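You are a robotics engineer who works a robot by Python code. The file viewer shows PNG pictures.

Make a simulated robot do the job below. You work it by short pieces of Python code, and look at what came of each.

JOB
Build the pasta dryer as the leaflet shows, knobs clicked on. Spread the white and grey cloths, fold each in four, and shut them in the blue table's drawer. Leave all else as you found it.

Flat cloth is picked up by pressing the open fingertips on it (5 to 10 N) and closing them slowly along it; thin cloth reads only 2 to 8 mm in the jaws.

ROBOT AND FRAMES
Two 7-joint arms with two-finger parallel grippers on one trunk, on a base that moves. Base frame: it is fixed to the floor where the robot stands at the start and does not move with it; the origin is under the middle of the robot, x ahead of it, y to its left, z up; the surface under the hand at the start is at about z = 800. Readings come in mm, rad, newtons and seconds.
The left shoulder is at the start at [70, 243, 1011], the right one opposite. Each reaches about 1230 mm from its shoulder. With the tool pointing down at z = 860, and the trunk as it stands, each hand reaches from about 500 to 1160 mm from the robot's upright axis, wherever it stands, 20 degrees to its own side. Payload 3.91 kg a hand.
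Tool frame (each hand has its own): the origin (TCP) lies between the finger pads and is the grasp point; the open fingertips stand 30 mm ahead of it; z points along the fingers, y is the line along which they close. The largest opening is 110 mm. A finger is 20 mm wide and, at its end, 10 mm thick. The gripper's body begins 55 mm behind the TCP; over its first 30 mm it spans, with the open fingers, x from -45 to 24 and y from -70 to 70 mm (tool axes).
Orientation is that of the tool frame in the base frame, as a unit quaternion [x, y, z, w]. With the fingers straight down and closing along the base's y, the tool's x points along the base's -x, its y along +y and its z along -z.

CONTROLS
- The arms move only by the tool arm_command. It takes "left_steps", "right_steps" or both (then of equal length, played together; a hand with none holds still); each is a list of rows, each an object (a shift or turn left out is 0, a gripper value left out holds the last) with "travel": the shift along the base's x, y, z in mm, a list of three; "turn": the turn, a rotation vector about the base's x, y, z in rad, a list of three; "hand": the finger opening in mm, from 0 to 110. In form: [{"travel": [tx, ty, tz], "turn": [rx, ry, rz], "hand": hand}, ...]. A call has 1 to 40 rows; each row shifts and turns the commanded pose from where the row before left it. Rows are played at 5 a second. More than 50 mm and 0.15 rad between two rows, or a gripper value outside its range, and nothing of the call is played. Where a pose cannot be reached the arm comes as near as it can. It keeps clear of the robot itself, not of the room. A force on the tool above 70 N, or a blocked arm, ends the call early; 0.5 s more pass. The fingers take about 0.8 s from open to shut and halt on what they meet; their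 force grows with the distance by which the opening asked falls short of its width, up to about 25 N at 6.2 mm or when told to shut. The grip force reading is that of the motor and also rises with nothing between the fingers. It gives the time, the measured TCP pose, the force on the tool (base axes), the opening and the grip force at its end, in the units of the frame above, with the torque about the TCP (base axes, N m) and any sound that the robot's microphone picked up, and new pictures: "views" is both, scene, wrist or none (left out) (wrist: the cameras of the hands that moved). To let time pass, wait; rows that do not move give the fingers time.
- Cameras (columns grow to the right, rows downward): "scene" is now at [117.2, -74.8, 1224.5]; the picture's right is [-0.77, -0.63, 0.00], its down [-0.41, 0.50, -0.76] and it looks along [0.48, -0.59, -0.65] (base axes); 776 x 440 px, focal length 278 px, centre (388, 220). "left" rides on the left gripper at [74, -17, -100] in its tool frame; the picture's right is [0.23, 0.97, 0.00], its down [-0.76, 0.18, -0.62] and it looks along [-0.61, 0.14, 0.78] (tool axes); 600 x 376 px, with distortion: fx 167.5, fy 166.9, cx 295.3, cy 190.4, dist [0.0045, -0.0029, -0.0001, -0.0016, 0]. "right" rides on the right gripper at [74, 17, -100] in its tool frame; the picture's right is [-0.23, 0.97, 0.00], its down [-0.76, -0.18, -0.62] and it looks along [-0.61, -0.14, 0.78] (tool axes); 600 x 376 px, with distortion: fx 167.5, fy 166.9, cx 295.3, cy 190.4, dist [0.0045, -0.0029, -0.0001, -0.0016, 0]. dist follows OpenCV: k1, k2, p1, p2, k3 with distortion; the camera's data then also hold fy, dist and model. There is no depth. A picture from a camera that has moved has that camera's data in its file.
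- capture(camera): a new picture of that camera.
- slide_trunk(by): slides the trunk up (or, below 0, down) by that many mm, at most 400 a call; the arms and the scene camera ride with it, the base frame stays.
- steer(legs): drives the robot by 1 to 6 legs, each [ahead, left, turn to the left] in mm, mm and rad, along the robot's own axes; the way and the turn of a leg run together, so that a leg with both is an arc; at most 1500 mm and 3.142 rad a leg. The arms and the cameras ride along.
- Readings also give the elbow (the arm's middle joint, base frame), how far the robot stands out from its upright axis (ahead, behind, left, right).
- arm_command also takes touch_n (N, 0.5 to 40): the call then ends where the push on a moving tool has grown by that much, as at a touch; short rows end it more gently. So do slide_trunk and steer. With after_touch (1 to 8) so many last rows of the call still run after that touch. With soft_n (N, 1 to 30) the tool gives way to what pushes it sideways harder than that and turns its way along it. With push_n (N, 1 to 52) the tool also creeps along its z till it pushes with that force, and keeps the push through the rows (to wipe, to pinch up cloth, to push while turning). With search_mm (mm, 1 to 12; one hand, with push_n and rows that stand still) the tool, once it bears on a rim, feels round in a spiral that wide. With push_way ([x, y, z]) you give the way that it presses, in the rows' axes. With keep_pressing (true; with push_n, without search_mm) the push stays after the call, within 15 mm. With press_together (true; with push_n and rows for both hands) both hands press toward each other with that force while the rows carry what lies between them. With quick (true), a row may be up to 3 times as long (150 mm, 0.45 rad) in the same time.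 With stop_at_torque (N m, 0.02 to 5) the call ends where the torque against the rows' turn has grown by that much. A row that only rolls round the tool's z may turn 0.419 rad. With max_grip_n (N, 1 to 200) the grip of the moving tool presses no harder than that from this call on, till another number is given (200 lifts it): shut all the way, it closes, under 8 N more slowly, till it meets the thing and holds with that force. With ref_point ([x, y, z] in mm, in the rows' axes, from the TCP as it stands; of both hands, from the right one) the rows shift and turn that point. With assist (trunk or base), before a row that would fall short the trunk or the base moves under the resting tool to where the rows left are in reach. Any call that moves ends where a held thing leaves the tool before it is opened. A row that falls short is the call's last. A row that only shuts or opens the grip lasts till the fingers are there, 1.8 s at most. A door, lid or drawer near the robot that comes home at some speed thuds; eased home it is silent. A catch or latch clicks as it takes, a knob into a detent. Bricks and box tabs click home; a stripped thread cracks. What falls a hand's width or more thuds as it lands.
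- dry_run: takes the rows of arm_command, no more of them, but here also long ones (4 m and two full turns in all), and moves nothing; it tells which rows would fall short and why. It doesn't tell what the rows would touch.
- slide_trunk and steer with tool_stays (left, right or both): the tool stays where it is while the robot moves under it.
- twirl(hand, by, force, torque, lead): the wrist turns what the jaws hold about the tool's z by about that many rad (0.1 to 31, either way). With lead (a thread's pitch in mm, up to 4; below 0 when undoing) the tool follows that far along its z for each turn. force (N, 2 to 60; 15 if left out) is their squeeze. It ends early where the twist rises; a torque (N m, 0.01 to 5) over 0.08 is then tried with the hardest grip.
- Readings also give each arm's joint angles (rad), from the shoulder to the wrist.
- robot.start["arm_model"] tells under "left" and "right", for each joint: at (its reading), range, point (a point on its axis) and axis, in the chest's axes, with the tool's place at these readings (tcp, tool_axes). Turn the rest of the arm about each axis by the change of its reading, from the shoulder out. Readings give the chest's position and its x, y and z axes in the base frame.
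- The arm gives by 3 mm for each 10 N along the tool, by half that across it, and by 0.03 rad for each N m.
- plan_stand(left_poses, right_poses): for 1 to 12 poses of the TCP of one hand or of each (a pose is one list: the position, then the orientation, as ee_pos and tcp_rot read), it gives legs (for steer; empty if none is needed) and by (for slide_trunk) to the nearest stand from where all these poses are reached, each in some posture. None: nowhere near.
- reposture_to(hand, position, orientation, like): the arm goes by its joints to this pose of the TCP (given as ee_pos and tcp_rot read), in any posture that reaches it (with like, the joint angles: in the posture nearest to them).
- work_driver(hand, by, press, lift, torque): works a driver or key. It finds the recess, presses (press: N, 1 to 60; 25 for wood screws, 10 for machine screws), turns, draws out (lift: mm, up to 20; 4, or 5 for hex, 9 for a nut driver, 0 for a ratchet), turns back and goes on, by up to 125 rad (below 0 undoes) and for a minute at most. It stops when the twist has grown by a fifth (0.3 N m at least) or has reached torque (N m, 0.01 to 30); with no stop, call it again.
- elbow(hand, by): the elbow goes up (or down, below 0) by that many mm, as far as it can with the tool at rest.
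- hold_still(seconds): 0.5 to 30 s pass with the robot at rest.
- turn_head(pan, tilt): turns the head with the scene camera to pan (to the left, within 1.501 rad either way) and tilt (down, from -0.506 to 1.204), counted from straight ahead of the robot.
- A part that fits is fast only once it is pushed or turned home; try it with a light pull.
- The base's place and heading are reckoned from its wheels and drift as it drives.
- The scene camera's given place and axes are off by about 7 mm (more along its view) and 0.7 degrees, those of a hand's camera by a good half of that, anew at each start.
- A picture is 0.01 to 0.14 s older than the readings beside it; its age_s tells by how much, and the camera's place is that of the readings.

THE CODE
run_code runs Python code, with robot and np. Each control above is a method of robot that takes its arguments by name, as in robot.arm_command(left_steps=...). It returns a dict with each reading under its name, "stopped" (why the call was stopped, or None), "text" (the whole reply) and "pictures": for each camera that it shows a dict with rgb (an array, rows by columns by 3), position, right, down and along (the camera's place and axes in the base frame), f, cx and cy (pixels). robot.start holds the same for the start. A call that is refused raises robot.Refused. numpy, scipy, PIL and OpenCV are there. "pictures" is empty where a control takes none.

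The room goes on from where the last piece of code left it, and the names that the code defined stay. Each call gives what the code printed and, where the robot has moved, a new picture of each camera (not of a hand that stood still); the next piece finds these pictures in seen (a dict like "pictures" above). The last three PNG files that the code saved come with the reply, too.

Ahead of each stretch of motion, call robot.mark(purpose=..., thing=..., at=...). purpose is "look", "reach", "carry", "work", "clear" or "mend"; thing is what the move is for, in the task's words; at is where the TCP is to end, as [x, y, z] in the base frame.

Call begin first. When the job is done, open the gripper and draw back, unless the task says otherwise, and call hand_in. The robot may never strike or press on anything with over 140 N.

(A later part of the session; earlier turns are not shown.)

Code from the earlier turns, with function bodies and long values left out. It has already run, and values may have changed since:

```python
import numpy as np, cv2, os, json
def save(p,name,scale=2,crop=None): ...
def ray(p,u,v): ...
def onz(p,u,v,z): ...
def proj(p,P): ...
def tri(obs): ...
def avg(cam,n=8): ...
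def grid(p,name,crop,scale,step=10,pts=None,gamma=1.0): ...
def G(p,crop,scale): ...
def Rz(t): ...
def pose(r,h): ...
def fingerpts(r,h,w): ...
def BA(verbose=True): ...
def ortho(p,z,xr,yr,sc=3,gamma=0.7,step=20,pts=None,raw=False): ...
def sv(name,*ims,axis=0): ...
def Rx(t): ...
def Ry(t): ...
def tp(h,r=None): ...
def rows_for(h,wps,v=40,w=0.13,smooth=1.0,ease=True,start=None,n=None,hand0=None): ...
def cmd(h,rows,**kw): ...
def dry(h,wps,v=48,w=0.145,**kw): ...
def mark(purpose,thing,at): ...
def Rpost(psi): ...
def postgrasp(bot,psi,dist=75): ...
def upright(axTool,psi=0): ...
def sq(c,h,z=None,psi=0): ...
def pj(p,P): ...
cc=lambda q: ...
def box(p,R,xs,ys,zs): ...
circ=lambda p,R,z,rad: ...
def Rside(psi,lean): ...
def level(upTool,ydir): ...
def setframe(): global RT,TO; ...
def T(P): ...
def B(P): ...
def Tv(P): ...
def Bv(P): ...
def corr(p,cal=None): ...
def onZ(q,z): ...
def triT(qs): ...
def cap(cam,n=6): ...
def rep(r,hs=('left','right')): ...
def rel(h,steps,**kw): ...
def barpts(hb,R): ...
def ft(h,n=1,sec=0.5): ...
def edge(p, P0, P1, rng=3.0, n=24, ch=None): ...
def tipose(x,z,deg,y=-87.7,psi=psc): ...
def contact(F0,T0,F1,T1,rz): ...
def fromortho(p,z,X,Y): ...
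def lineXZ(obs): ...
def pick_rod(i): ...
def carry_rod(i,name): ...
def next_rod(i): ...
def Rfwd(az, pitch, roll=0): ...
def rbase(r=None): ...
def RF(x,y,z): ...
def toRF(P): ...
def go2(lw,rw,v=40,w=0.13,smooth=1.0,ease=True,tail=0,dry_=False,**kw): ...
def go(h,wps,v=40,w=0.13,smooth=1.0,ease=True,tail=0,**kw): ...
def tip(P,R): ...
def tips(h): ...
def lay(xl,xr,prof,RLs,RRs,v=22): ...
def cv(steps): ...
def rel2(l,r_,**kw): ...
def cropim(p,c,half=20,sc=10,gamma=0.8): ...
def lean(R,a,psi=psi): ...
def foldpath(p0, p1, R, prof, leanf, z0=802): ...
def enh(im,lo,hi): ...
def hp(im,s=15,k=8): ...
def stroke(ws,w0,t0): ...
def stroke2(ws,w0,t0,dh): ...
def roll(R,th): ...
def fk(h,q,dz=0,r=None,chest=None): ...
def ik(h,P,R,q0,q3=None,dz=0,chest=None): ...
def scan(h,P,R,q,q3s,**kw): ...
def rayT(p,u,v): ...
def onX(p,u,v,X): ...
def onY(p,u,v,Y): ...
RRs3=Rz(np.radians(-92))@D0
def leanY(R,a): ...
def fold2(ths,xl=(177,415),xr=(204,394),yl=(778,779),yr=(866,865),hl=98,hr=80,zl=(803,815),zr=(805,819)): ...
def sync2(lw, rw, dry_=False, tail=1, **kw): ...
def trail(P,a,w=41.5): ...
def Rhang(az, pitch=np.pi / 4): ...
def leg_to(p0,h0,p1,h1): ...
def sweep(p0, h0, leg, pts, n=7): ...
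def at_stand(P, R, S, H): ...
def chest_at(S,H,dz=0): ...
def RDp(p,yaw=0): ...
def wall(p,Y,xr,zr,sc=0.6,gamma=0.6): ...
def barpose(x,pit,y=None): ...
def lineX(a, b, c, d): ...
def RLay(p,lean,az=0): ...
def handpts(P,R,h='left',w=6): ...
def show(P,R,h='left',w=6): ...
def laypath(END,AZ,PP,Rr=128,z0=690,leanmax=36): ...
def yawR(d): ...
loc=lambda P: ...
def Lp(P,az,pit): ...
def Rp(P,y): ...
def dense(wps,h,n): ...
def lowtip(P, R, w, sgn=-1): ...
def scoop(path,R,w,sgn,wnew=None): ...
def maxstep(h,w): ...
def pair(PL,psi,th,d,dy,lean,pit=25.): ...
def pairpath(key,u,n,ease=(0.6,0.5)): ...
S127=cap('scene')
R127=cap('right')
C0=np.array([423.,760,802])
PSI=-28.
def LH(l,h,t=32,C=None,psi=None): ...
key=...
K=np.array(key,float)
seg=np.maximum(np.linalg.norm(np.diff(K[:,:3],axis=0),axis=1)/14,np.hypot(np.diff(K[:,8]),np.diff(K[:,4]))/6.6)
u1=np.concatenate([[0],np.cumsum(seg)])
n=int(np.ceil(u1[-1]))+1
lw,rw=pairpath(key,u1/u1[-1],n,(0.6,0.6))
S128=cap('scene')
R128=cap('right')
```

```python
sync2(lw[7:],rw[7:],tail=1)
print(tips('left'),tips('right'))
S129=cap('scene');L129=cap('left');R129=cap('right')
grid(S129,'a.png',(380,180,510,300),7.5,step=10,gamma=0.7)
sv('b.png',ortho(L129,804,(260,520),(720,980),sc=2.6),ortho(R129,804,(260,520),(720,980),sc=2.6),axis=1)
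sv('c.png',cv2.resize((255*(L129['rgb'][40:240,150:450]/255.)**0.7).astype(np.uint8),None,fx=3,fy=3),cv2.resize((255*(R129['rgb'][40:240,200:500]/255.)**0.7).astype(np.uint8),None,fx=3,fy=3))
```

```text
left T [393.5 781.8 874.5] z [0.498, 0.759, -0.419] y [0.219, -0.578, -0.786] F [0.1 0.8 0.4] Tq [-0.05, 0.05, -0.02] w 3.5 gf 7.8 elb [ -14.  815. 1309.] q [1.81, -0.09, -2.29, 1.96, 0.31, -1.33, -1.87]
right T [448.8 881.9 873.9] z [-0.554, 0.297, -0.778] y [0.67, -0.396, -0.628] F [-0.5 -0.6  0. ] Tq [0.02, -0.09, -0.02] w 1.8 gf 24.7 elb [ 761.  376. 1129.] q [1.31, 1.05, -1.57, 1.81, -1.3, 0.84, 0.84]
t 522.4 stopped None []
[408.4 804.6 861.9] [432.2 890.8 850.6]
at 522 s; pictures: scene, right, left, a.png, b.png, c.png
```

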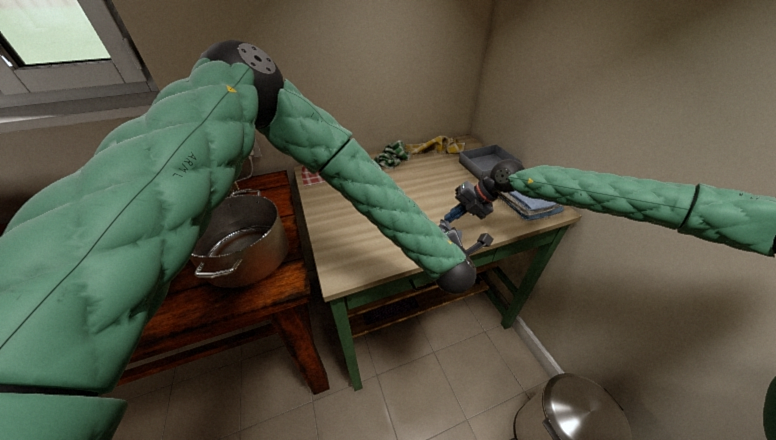

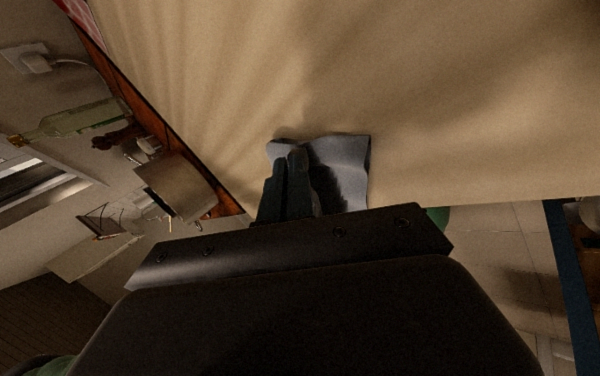

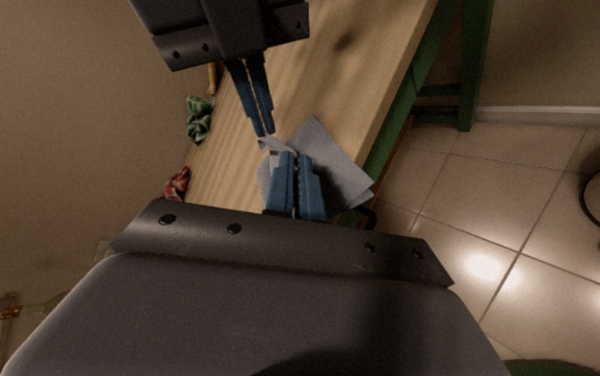

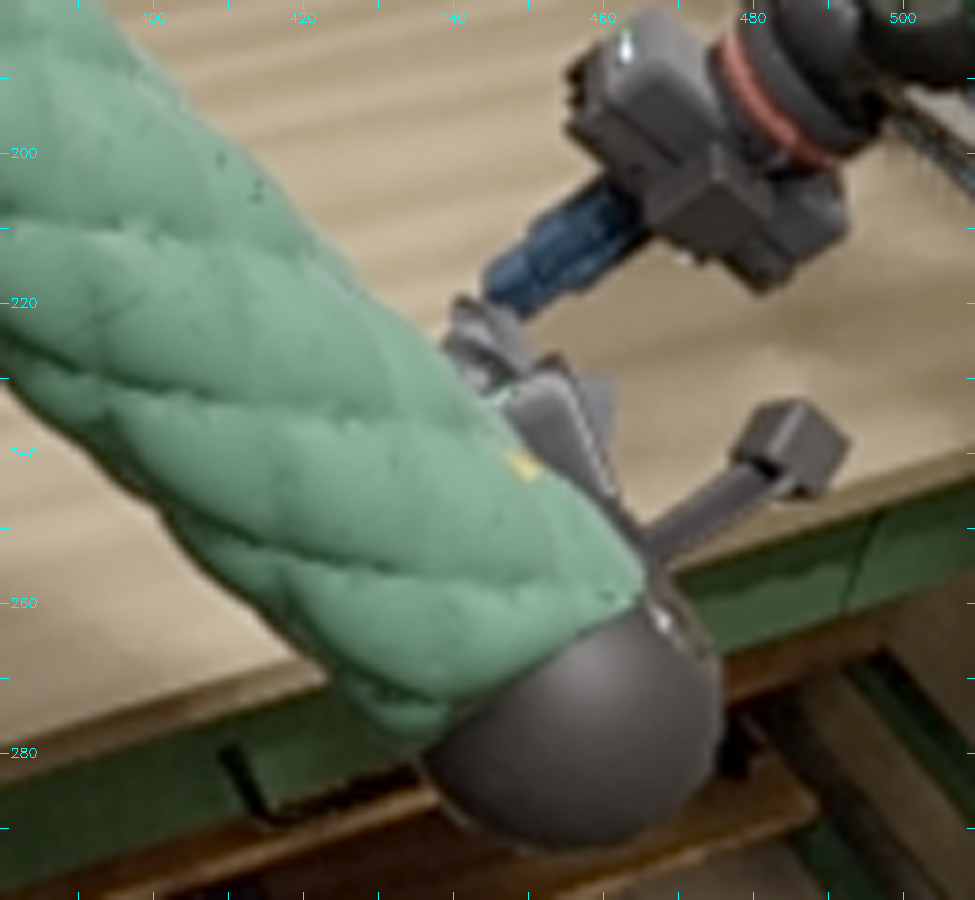

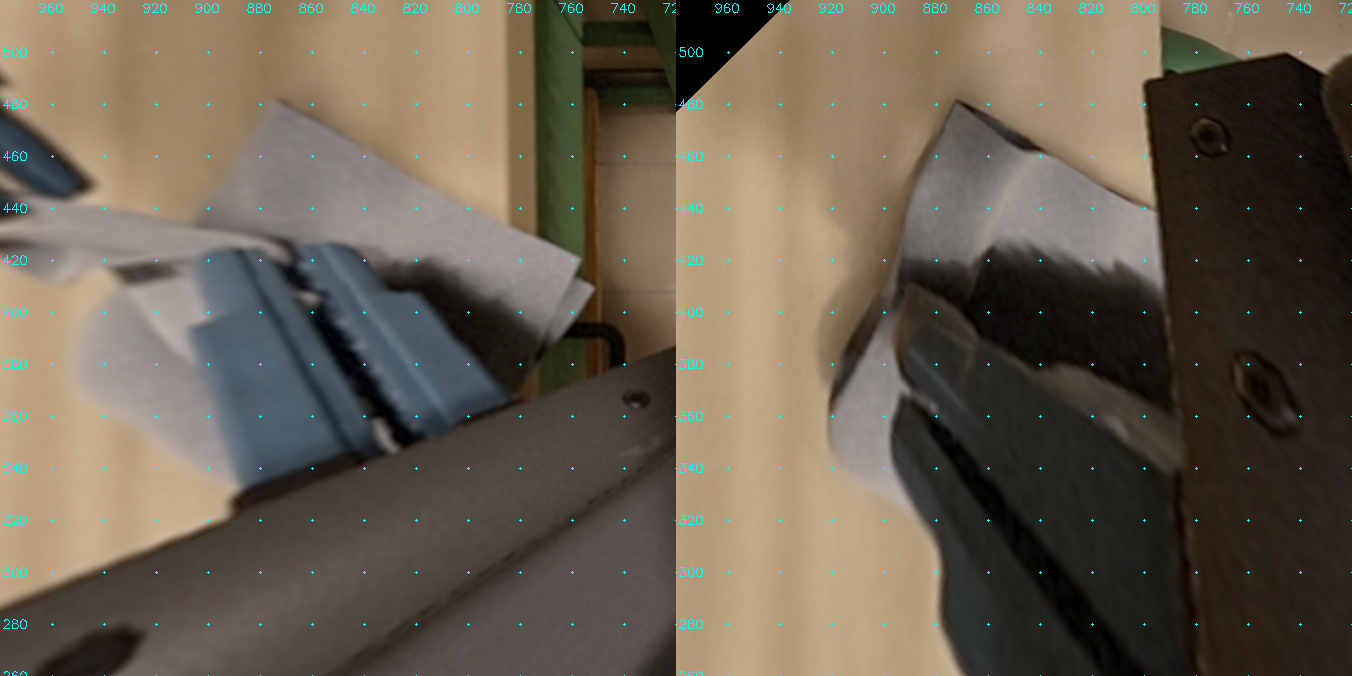

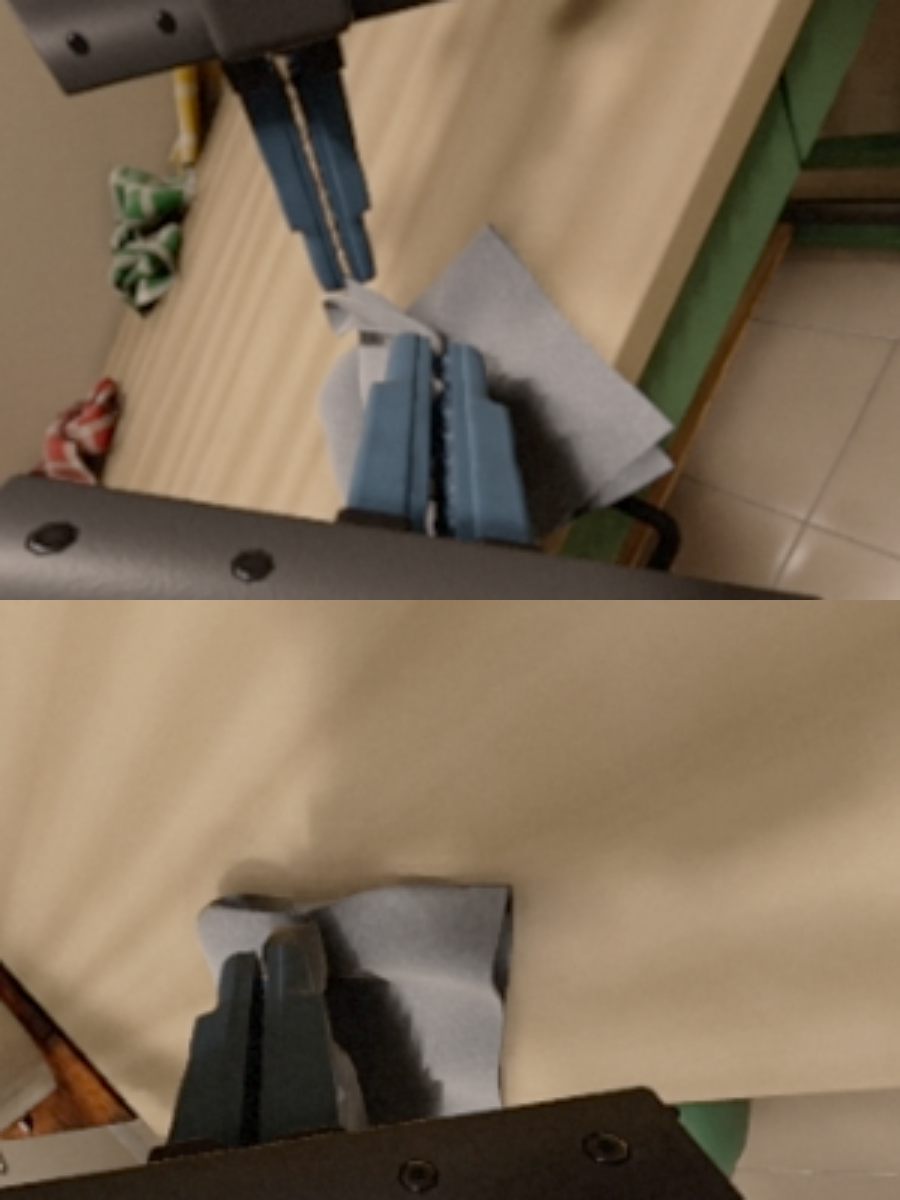

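```python
key=[[408.4,804.6,861.9,PSI,150,22.4,87.5,0.68,25],
 [419,795.5,840,PSI,166,21,88,0.74,25],
 [425,790,819,PSI,180,20,88.5,0.785,25]]
lw,rw=pairpath(key,[0,0.52,1],6,(0.7,0.5))
print(maxstep('left',lw),maxstep('right',rw))
show(lw[-1][0],lw[-1][1],'left');show(rw[-1][0],rw[-1][1],'right')
mark('work','grey cloth',lw[-1][0])
sync2(lw,rw,tail=1)
print(tips('left'),tips('right'))
S130=cap('scene');L130=cap('left');R130=cap('right')
grid(S130,'a.png',(380,180,510,300),7.5,step=10,gamma=0.7)
sv('b.png',ortho(L130,806,(260,520),(720,980),sc=2.6),ortho(R130,806,(260,520),(720,980),sc=2.6),axis=1)
sv('c.png',cv2.resize((255*(L130['rgb'][40:240,150:450]/255.)**0.7).astype(np.uint8),None,fx=3,fy=3),cv2.resize((255*(R130['rgb'][40:240,150:450]/255.)**0.7).astype(np.uint8),None,fx=3,fy=3))
```

```text
(np.float64(9.7), 0.104) (np.float64(8.3), 0.022)
TCP [410.0, 767.0, 832.0] {'cam': ([399, 627, 865], [455, 687, 913]), 'body': ([331, 661, 803], [414, 756, 925]), 'box': ([311, 697, 829], [351, 759, 905]), 'tips': ([414, 780, 807], [436, 800, 831])}
TCP [468.0, 868.0, 840.0] {'cam': ([546, 864, 871], [608, 921, 923]), 'body': ([457, 795, 839], [574, 889, 950]), 'box': ([463, 781, 860], [532, 820, 940]), 'tips': ([436, 864, 810], [462, 891, 828])}
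left T [410.6 767.2 832.2] z [0.489, 0.764, -0.421] y [-0.229, -0.354, -0.907] F [-0.   1.   0.4] Tq [-0.05, 0.02, -0.04] w 3.5 gf 8.0 elb [  -1.  817. 1253.] q [1.7, -0.11, -2.28, 1.89, 0.28, -1.37, -2.43]
right T [467.9 868.5 840.8] z [-0.628, 0.326, -0.707] y [0.608, -0.363, -0.707] F [-0.5 -0.9  0.4] Tq [0.01, -0.1, -0.01] w 1.8 gf 24.8 elb [ 765.  349. 1106.] q [1.21, 1.08, -1.52, 1.78, -1.17, 0.76, 0.65]
t 524.0 stopped None []
[425.3 790.1 819.6] [449.1 878.3 819.6]
at 524 s; pictures: scene, right, left, a.png, b.png, c.png
```

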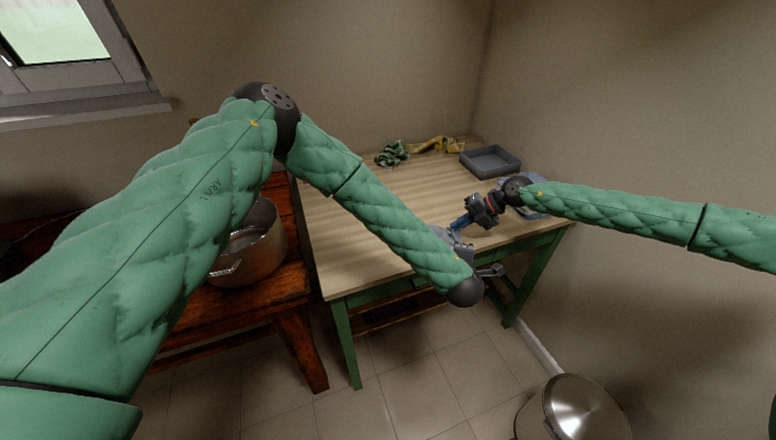

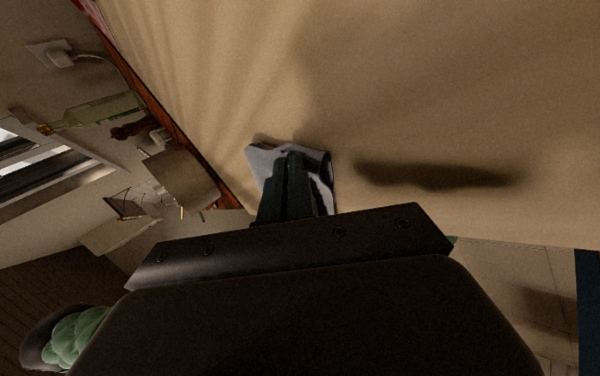

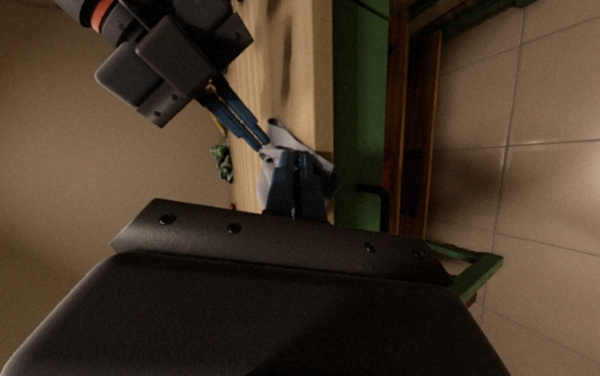

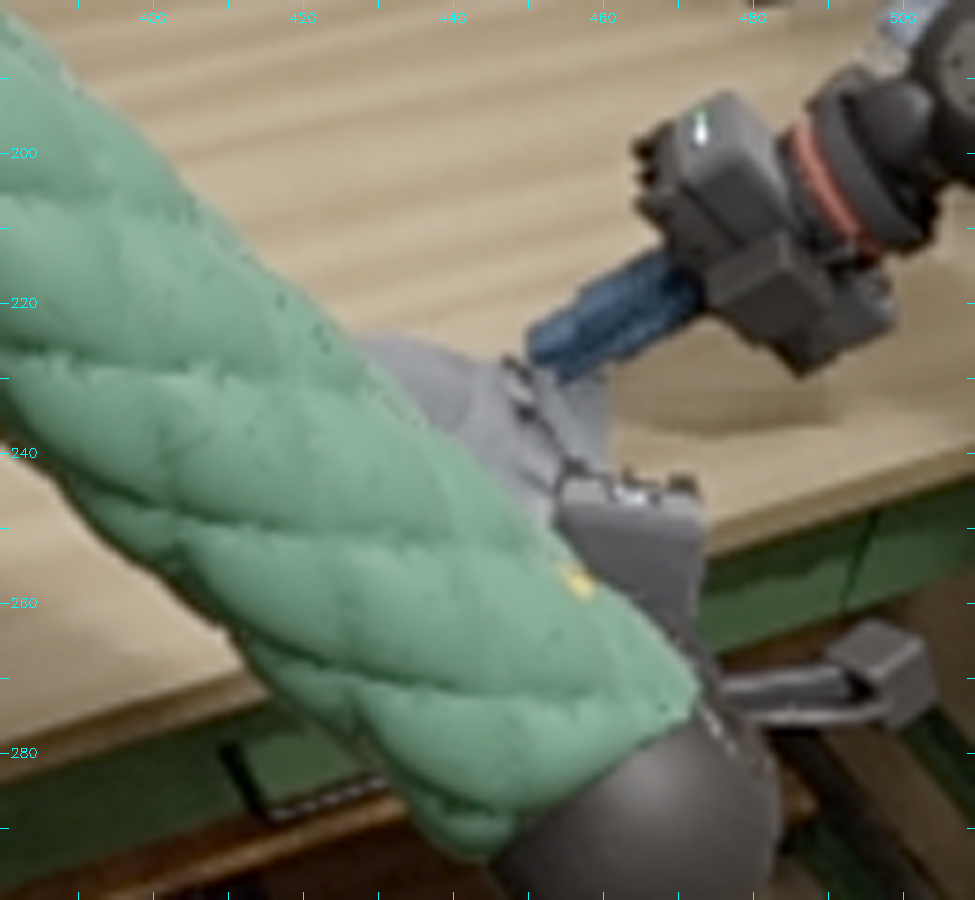

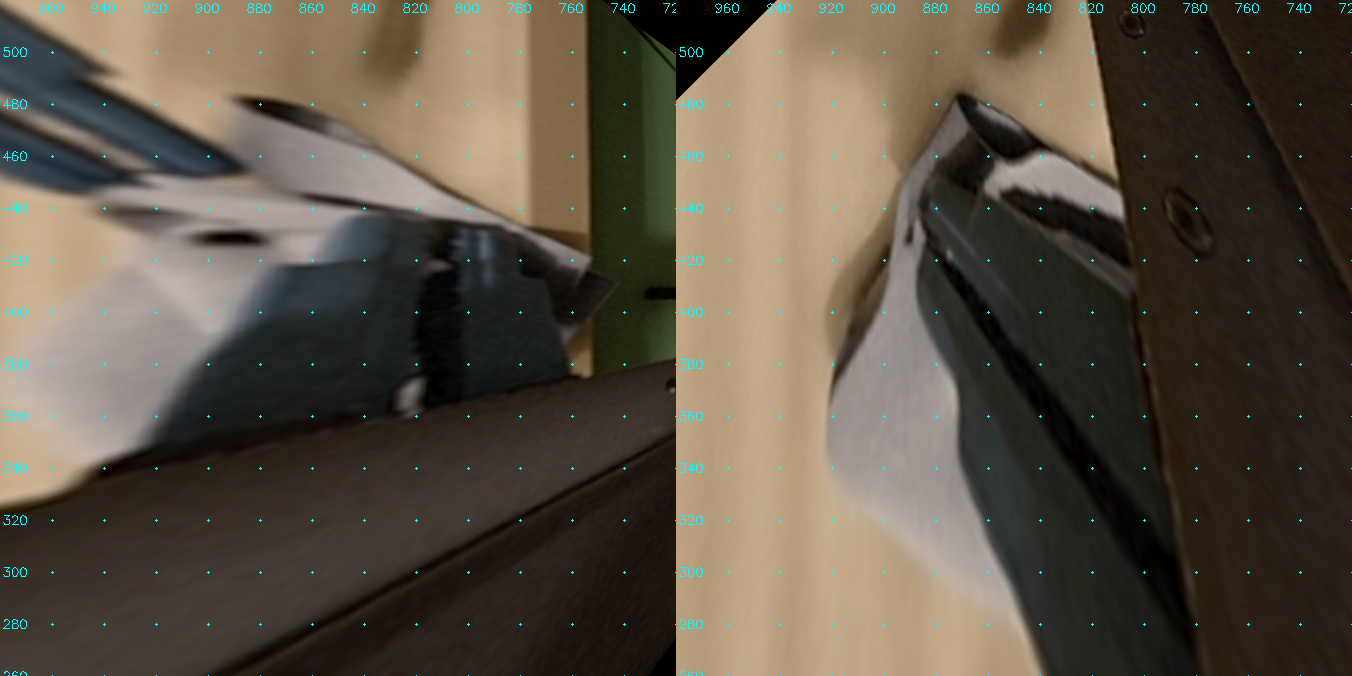

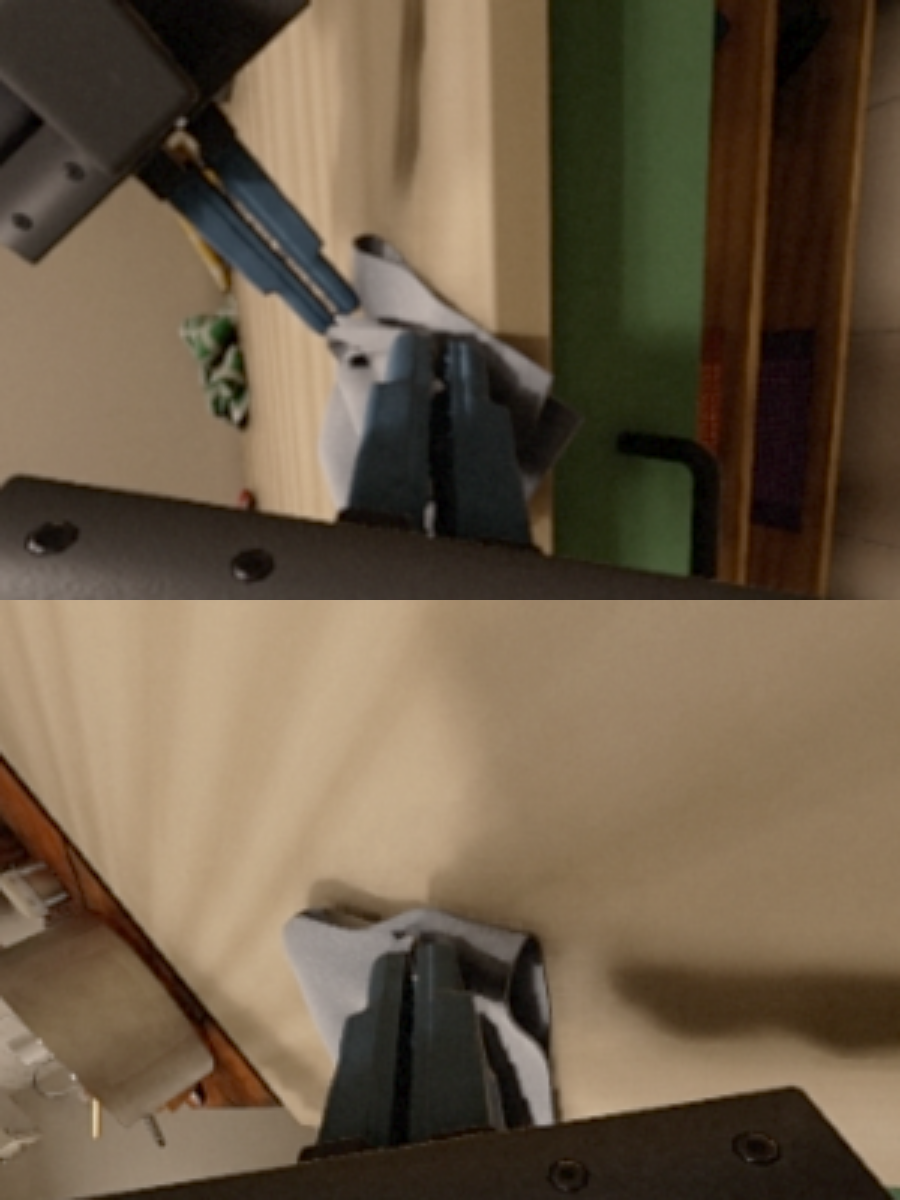

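```python
MP=Rz(np.radians(PSI))
mark('clear','grey cloth',tp('right')[0]+MP@np.array([-14,0,14]))
rel('right',[{'hand':w,'travel':MP@np.array([-3.6,0,3.6])} for w in (12,22,32,42)]+[{},{}])
print(tips('right'))
S131=cap('scene');L131=cap('left');R131=cap('right')
grid(S131,'a.png',(410,190,500,270),11,step=10,gamma=0.7)
grid(L131,'b.png',(230,100,350,220),8,step=10,gamma=0.7)
grid(R131,'c.png',(230,110,380,225),7,step=10,gamma=0.7)
```

```text
right T [455.3 875.2 855.3] z [-0.626, 0.325, -0.708] y [0.608, -0.366, -0.705] F [-0.5 -0.5  0.1] Tq [0.06, -0.07, -0.05] w 41.5 gf 0.1 elb [ 764.  358. 1110.] q [1.23, 1.07, -1.52, 1.79, -1.18, 0.77, 0.7]
t 525.3 stopped None []
[436.5 885.  834. ]
at 525 s; pictures: scene, right, a.png, b.png, c.png
```

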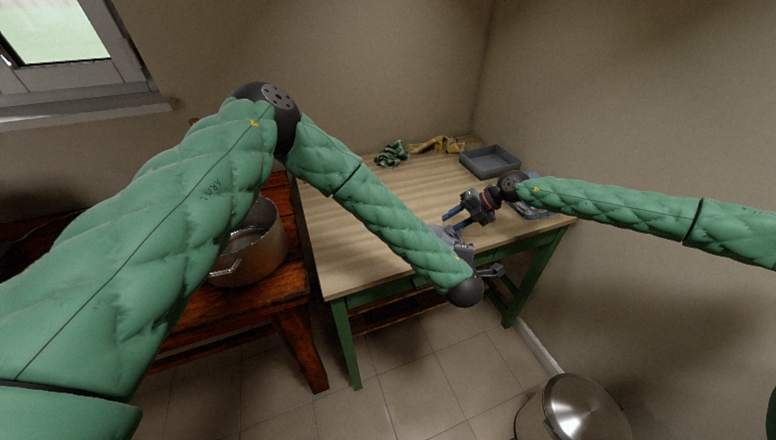

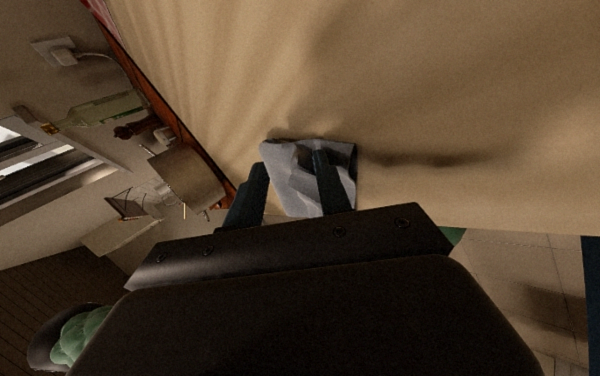

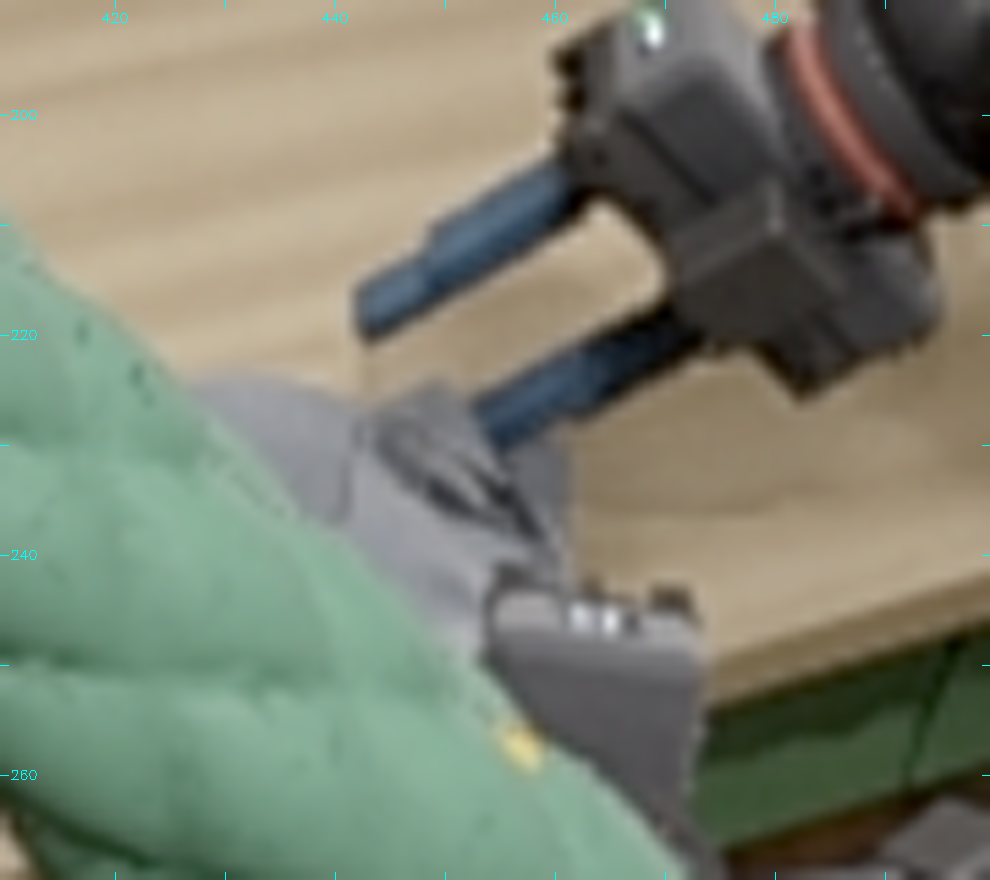

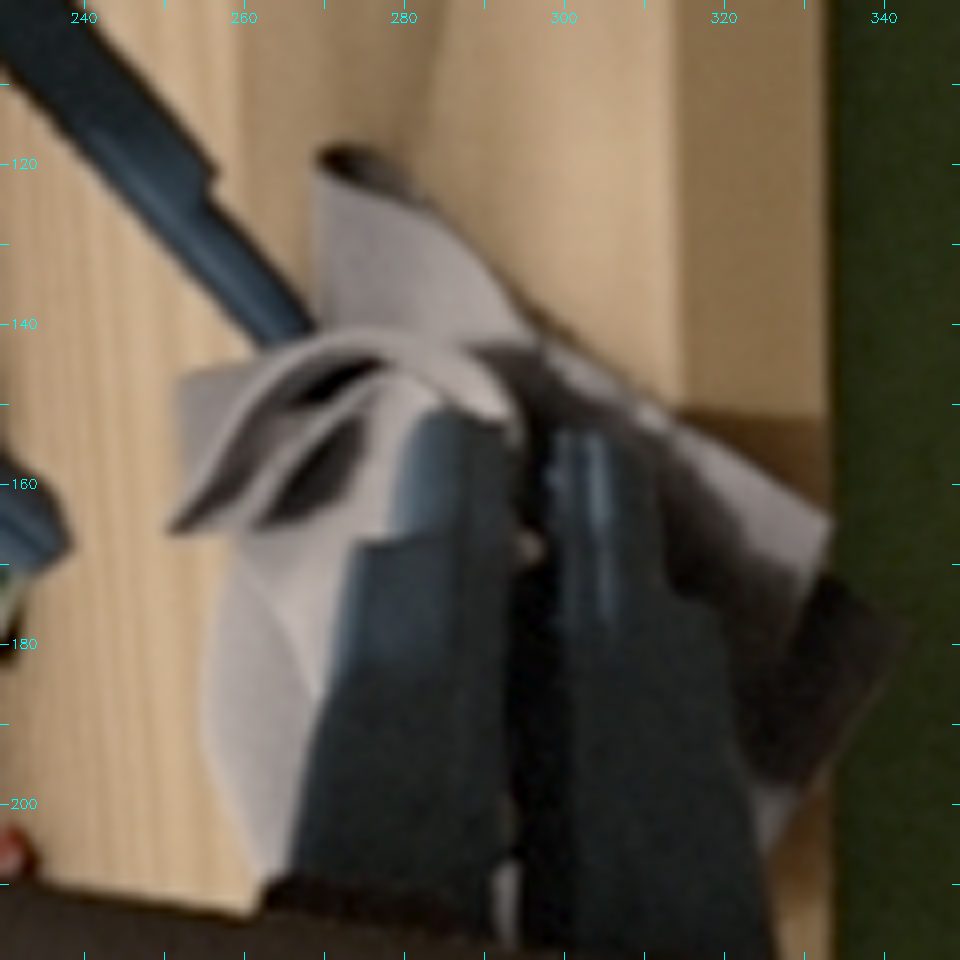

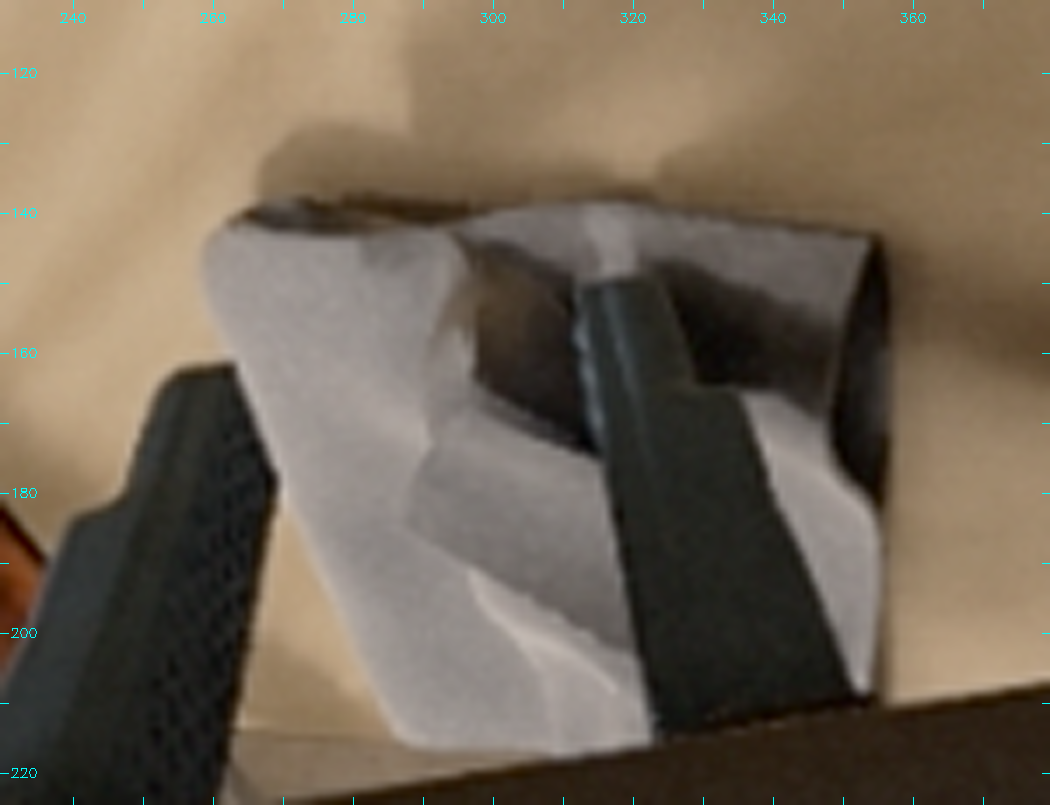

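```python
def loc(P):
    a=np.radians(PSI);d=np.array(P)-np.array([421,757,802]);return np.array([d@[-np.cos(a),-np.sin(a),0],d@[-np.sin(a),np.cos(a),0],d[2]]).round(1)
for nm,qs in (('corner',[(L131,250.8,166),(R131,288,184.5),(S131,443.5,228.5)]),('corner2',[(L131,250.8,166),(R131,288,184.5)]),('ridge',[(L131,252,147),(R131,297,165),(S131,449,224.5)]),('ridge2',[(L131,252,147),(R131,297,165)]),('low',[(L131,262,165),(R131,297,191.5)])):
    P,e=triT(qs);print(nm,P.round(),loc(P),[x.round(1).tolist() for x in e])
for px,z in (((259,145),812),((286,215),812),((295,143),812),((355,143),806)):
    P=onZ((R131,*px),z);print(px,P.round(),loc(P))
p,R=tp('right');print('lower finger tip',loc(tips('right')+20.75*R[:,1]),'upper',loc(tips('right')-20.75*R[:,1]),'left tips',loc(tips('left')))
```

```text
corner [416. 869. 837.] [56.5 96.3 34.6] [[1.5, 3.6], [-1.0, -1.6], [1.7, -0.5]]
corner2 [421. 868. 839.] [52.1 97.5 36.6] [[-0.2, 0.1], [0.2, -0.1]]
ridge [442. 882. 831.] [ 40.  120.2  29.3] [[0.3, 2.5], [-1.2, -1.7], [1.3, 0.1]]
ridge2 [445. 880. 832.] [ 36.9 120.   30.4] [[-0.4, 0.2], [0.6, -0.2]]
low [420. 855. 831.] [46.7 85.9 29. ] [[-2.4, 1.5], [3.1, -1.1]]
(259, 145) [362. 919. 812.] [128.3 115.5  10. ]
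(286, 215) [285. 798. 812.] [139.3 -27.4  10. ]
(295, 143) [430. 896. 812.] [ 57.5 127.2  10. ]
(355, 143) [484. 873. 806.] [ -1.3 131.5   4. ]
lower finger tip [ 31.7 119.5  17.4] upper [ 61.1 121.   46.7] left tips [11.8 31.  17.6]
at 525 s; pictures: none, as the robot has not moved
```

```python
def rayloc(p,u,v,ax,vals):
    o,d=rayT(p,u,v);a=loc(o).astype(float);b=(loc(o+1000*d)-a)/1000
    return [(a+b*(x-a[ax])/b[ax]).round().tolist() for x in vals]
print(loc(T(corr(L131)['position'])),loc(T(corr(R131)['position'])),loc(T(corr(S131)['position'])))
for px in ((259,169),(256,180),(255,192),(262,212),(269,185),(275,155)): print('L',px,rayloc(L131,*px,1,(60,80,100,120)))
for px in ((295,143),(282,144),(262,143),(270,178),(291,172),(312,174),(320,202)): print('R',px,rayloc(R131,*px,2,(10,18,26,34)))
for px in ((442,227),(432,223.5),(441,236)): print('S',px,rayloc(S131,*px,2,(10,18,26,34)))
```

```text
[-49.1 -86.9  85.9] [-61.4 191.2 106.8] [ 130.3 -544.6  620.9]
L (259, 169) [[35.0, 60.0, 38.0], [47.0, 80.0, 31.0], [58.0, 100.0, 25.0], [70.0, 120.0, 18.0]]
L (256, 180) [[48.0, 60.0, 40.0], [62.0, 80.0, 34.0], [75.0, 100.0, 28.0], [88.0, 120.0, 22.0]]
L (255, 192) [[64.0, 60.0, 40.0], [80.0, 80.0, 34.0], [95.0, 100.0, 28.0], [110.0, 120.0, 22.0]]
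L (262, 212) [[97.0, 60.0, 30.0], [117.0, 80.0, 22.0], [136.0, 100.0, 14.0], [156.0, 120.0, 7.0]]
L (269, 185) [[56.0, 60.0, 25.0], [71.0, 80.0, 17.0], [85.0, 100.0, 8.0], [99.0, 120.0, 0.0]]
L (275, 155) [[20.0, 60.0, 23.0], [29.0, 80.0, 14.0], [39.0, 100.0, 5.0], [48.0, 120.0, -3.0]]
R (295, 143) [[57.0, 127.0, 10.0], [48.0, 132.0, 18.0], [38.0, 138.0, 26.0], [28.0, 143.0, 34.0]]
R (282, 144) [[79.0, 123.0, 10.0], [67.0, 129.0, 18.0], [56.0, 135.0, 26.0], [44.0, 140.0, 34.0]]
R (262, 143) [[119.0, 119.0, 10.0], [104.0, 125.0, 18.0], [89.0, 131.0, 26.0], [74.0, 137.0, 34.0]]
R (270, 178) [[138.0, 59.0, 10.0], [121.0, 70.0, 18.0], [105.0, 81.0, 26.0], [89.0, 92.0, 34.0]]
R (291, 172) [[79.0, 87.0, 10.0], [68.0, 96.0, 18.0], [56.0, 104.0, 26.0], [45.0, 113.0, 34.0]]
R (312, 174) [[45.0, 94.0, 10.0], [36.0, 102.0, 18.0], [27.0, 110.0, 26.0], [18.0, 118.0, 34.0]]
R (320, 202) [[43.0, 54.0, 10.0], [34.0, 66.0, 18.0], [25.0, 77.0, 26.0], [17.0, 88.0, 34.0]]
S (442, 227) [[63.0, 127.0, 10.0], [64.0, 118.0, 18.0], [65.0, 109.0, 26.0], [66.0, 100.0, 34.0]]
S (432, 223.5) [[96.0, 139.0, 10.0], [96.0, 130.0, 18.0], [97.0, 121.0, 26.0], [97.0, 112.0, 34.0]]
S (441, 236) [[66.0, 85.0, 10.0], [67.0, 77.0, 18.0], [68.0, 68.0, 26.0], [69.0, 60.0, 34.0]]
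at 525 s; pictures: none, as the robot has not moved
```

```python
def PK(l,t,h): return LH(l,h,t,C=np.array([421.,757,802]))
def trail2(l,t,h,a,w):
    R=MP@leanY(RRs3,a);return (tip(PK(l,t,h)+w/2*R[:,1],R),R,w)
wps=[trail2(68,106,47,0.45,52),trail2(72,92,42,0.1,58),trail2(70,89,28,-0.05,58),trail2(48,99,28,-0.1,58),trail2(26,110,28,-0.1,58),trail2(6,116,27,-0.05,58)]
for w_ in wps[1::2]: show(w_[0],w_[1],'right',w_[2])
show(*tp('left'),'left')
mark('work','grey cloth',wps[-1][0])
go('right',wps,v=12,w=0.12,smooth=0.7,tail=1)
S132=cap('scene');L132=cap('left');R132=cap('right')
grid(S132,'a.png',(410,190,500,270),11,step=10,gamma=0.7)
grid(L132,'b.png',(230,100,350,220),8,step=10,gamma=0.7)
grid(R132,'c.png',(130,90,380,225),4,step=10,gamma=0.7)
```

```text
TCP [428.0, 856.0, 871.0] {'cam': ([463, 882, 949], [515, 933, 988]), 'body': ([372, 804, 922], [498, 901, 973]), 'box': ([385, 797, 925], [441, 829, 984]), 'tips': ([387, 830, 837], [464, 886, 845])}
TCP [447.0, 854.0, 863.0] {'cam': ([464, 889, 944], [516, 940, 984]), 'body': ([378, 809, 914], [503, 906, 965]), 'box': ([389, 803, 916], [446, 835, 975]), 'tips': ([411, 824, 829], [489, 881, 837])}
TCP [494.0, 848.0, 860.0] {'cam': ([516, 881, 942], [567, 931, 980]), 'body': ([428, 802, 914], [553, 899, 960]), 'box': ([441, 796, 916], [495, 827, 972]), 'tips': ([457, 820, 828], [534, 876, 832])}
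TCP [410.0, 767.0, 832.0] {'cam': ([400, 627, 866], [456, 687, 914]), 'body': ([331, 660, 804], [414, 756, 926]), 'box': ([312, 697, 829], [352, 758, 906]), 'tips': ([414, 780, 808], [436, 800, 831])}
right T [494.  848.6 860. ] z [0.047, -0.022, -0.999] y [0.867, -0.496, 0.052] F [-0.3 -0.3  0.1] Tq [0.05, -0.07, 0.02] w 57.5 gf 0.2 elb [ 742.  437. 1184.] q [1.52, 0.94, -1.8, 1.83, -1.7, 1.37, 1.18]
t 528.7 stopped None []
at 529 s; pictures: scene, right, a.png, b.png, c.png
```

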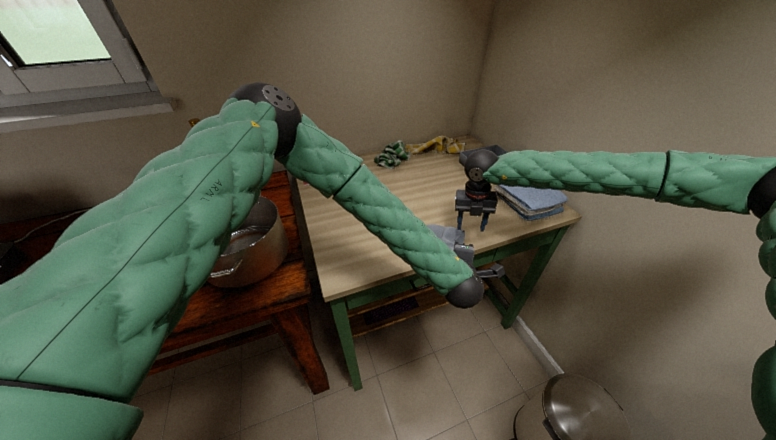

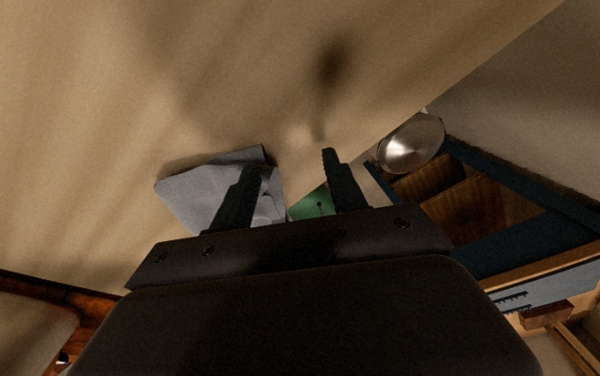

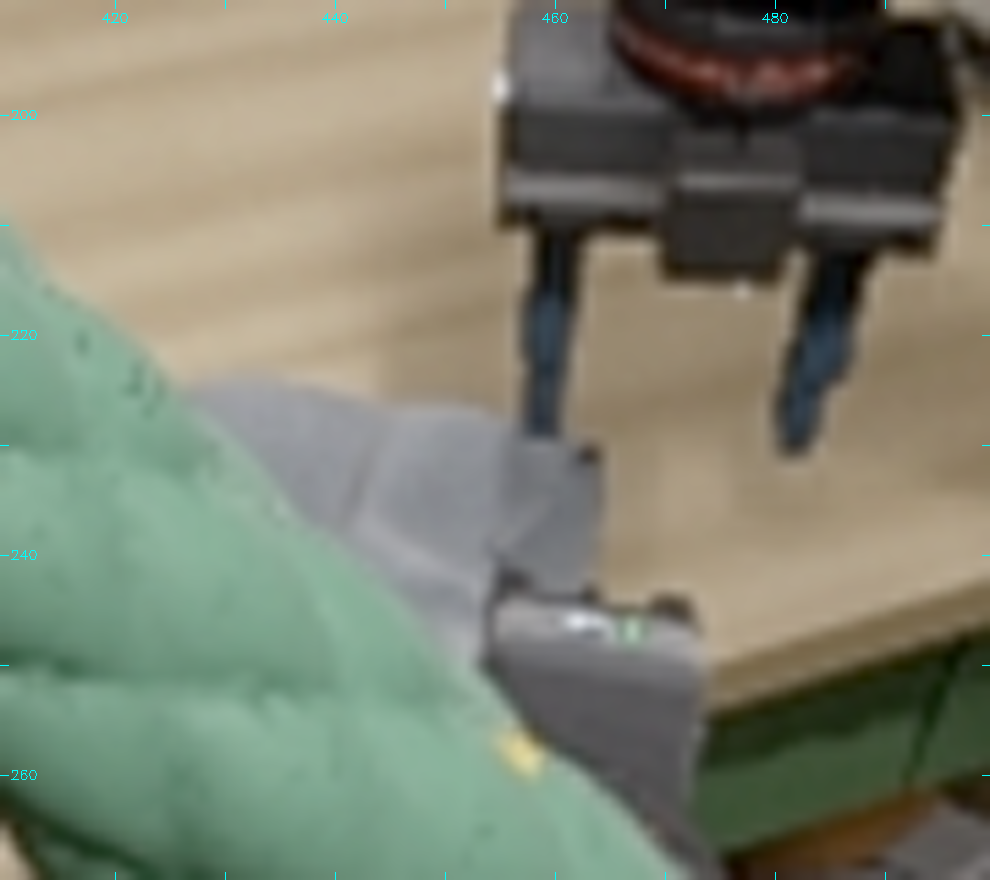

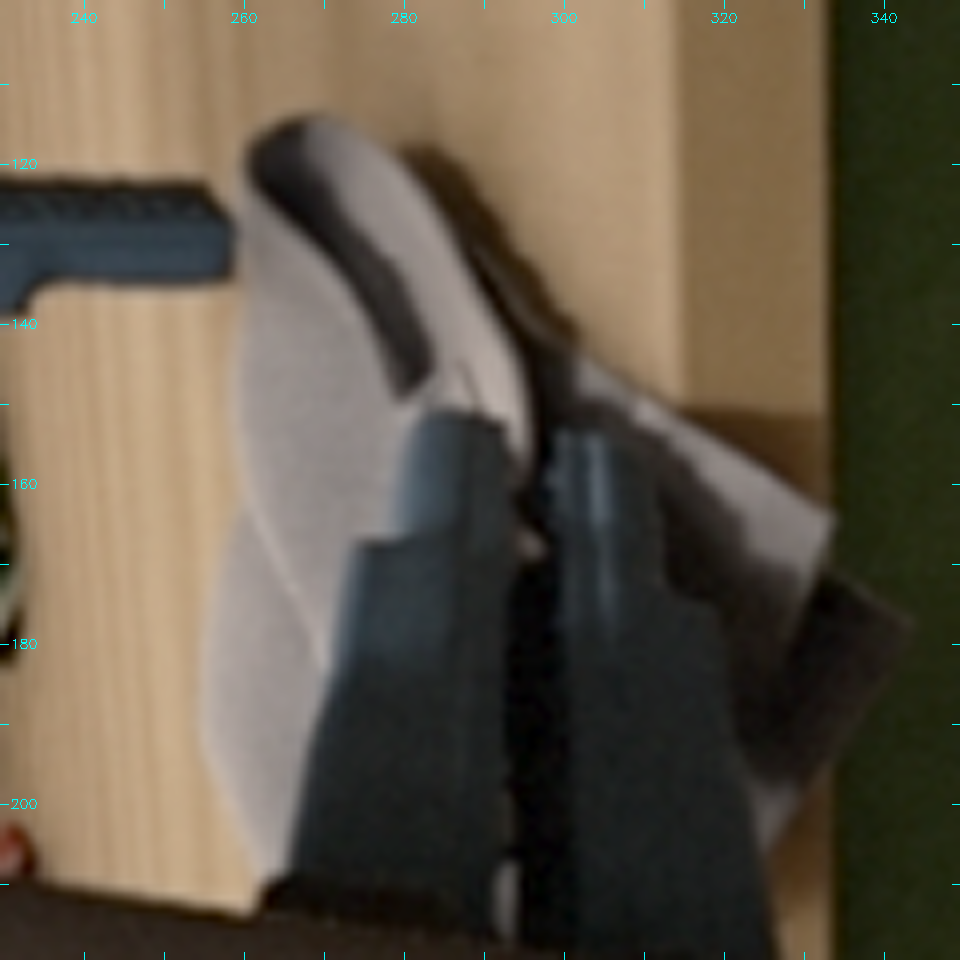

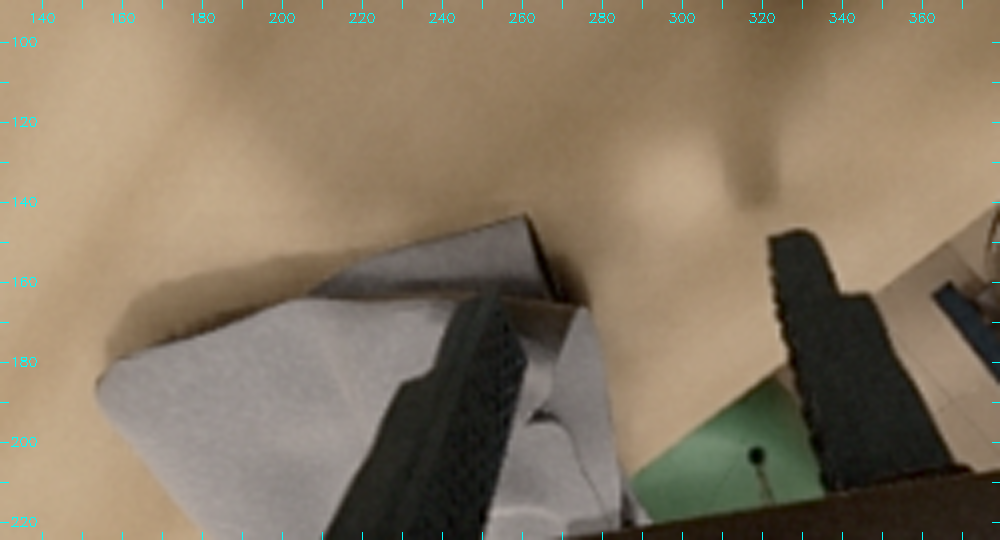

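```python
P,e=triT([(L132,267,114.5),(R132,275.5,166.5)]);print('top corner',loc(P),e)
RP=MP@RRs3
wps=[(tip(PK(-8,112,36),RP),RP,52),(tip(PK(36,100,38),RP),RP,44),(tip(PK(42,98,24),RP),RP,44),(tip(PK(42,98,12),RP),RP,44)]
mark('work','grey cloth',tip(PK(42,98,5),RP))
go('right',wps,v=18,smooth=0.7)
rel('right',[{}]*4,push_n=4)
print(loc(tips('right')))
S133=cap('scene');L133=cap('left');R133=cap('right')
grid(S133,'a.png',(410,190,500,270),11,step=10,gamma=0.7)
grid(L133,'b.png',(230,100,350,220),8,step=10,gamma=0.7)
grid(R133,'c.png',(160,90,410,225),4,step=10,gamma=0.7)
```

```text
top corner [ -7.6 109.5  17.2] [array([ 0.3, -0.9]), array([-0.9,  0.5])]
right T [429.4 863.4 844.4] z [0.001, -0.002, -1.0] y [0.866, -0.501, 0.002] F [ 0.  -0.1  0.4] Tq [0.02, -0.03, 0.02] w 43.5 gf 0.0 elb [ 721.  474. 1172.] q [1.5, 0.86, -1.79, 1.83, -1.7, 1.32, 1.27]
t 530.5 stopped None []
right T [429.4 863.1 838.7] z [0.001, -0.002, -1.0] y [0.866, -0.501, 0.002] F [-0.5 -0.2  0.9] Tq [0.04, -0.08, 0.02] w 43.5 gf 0.1 elb [ 721.  474. 1169.] q [1.49, 0.86, -1.79, 1.83, -1.71, 1.31, 1.27]
t 531.8 stopped None []
[42.3 97.6  6.7]
at 532 s; pictures: scene, right, a.png, b.png, c.png
```

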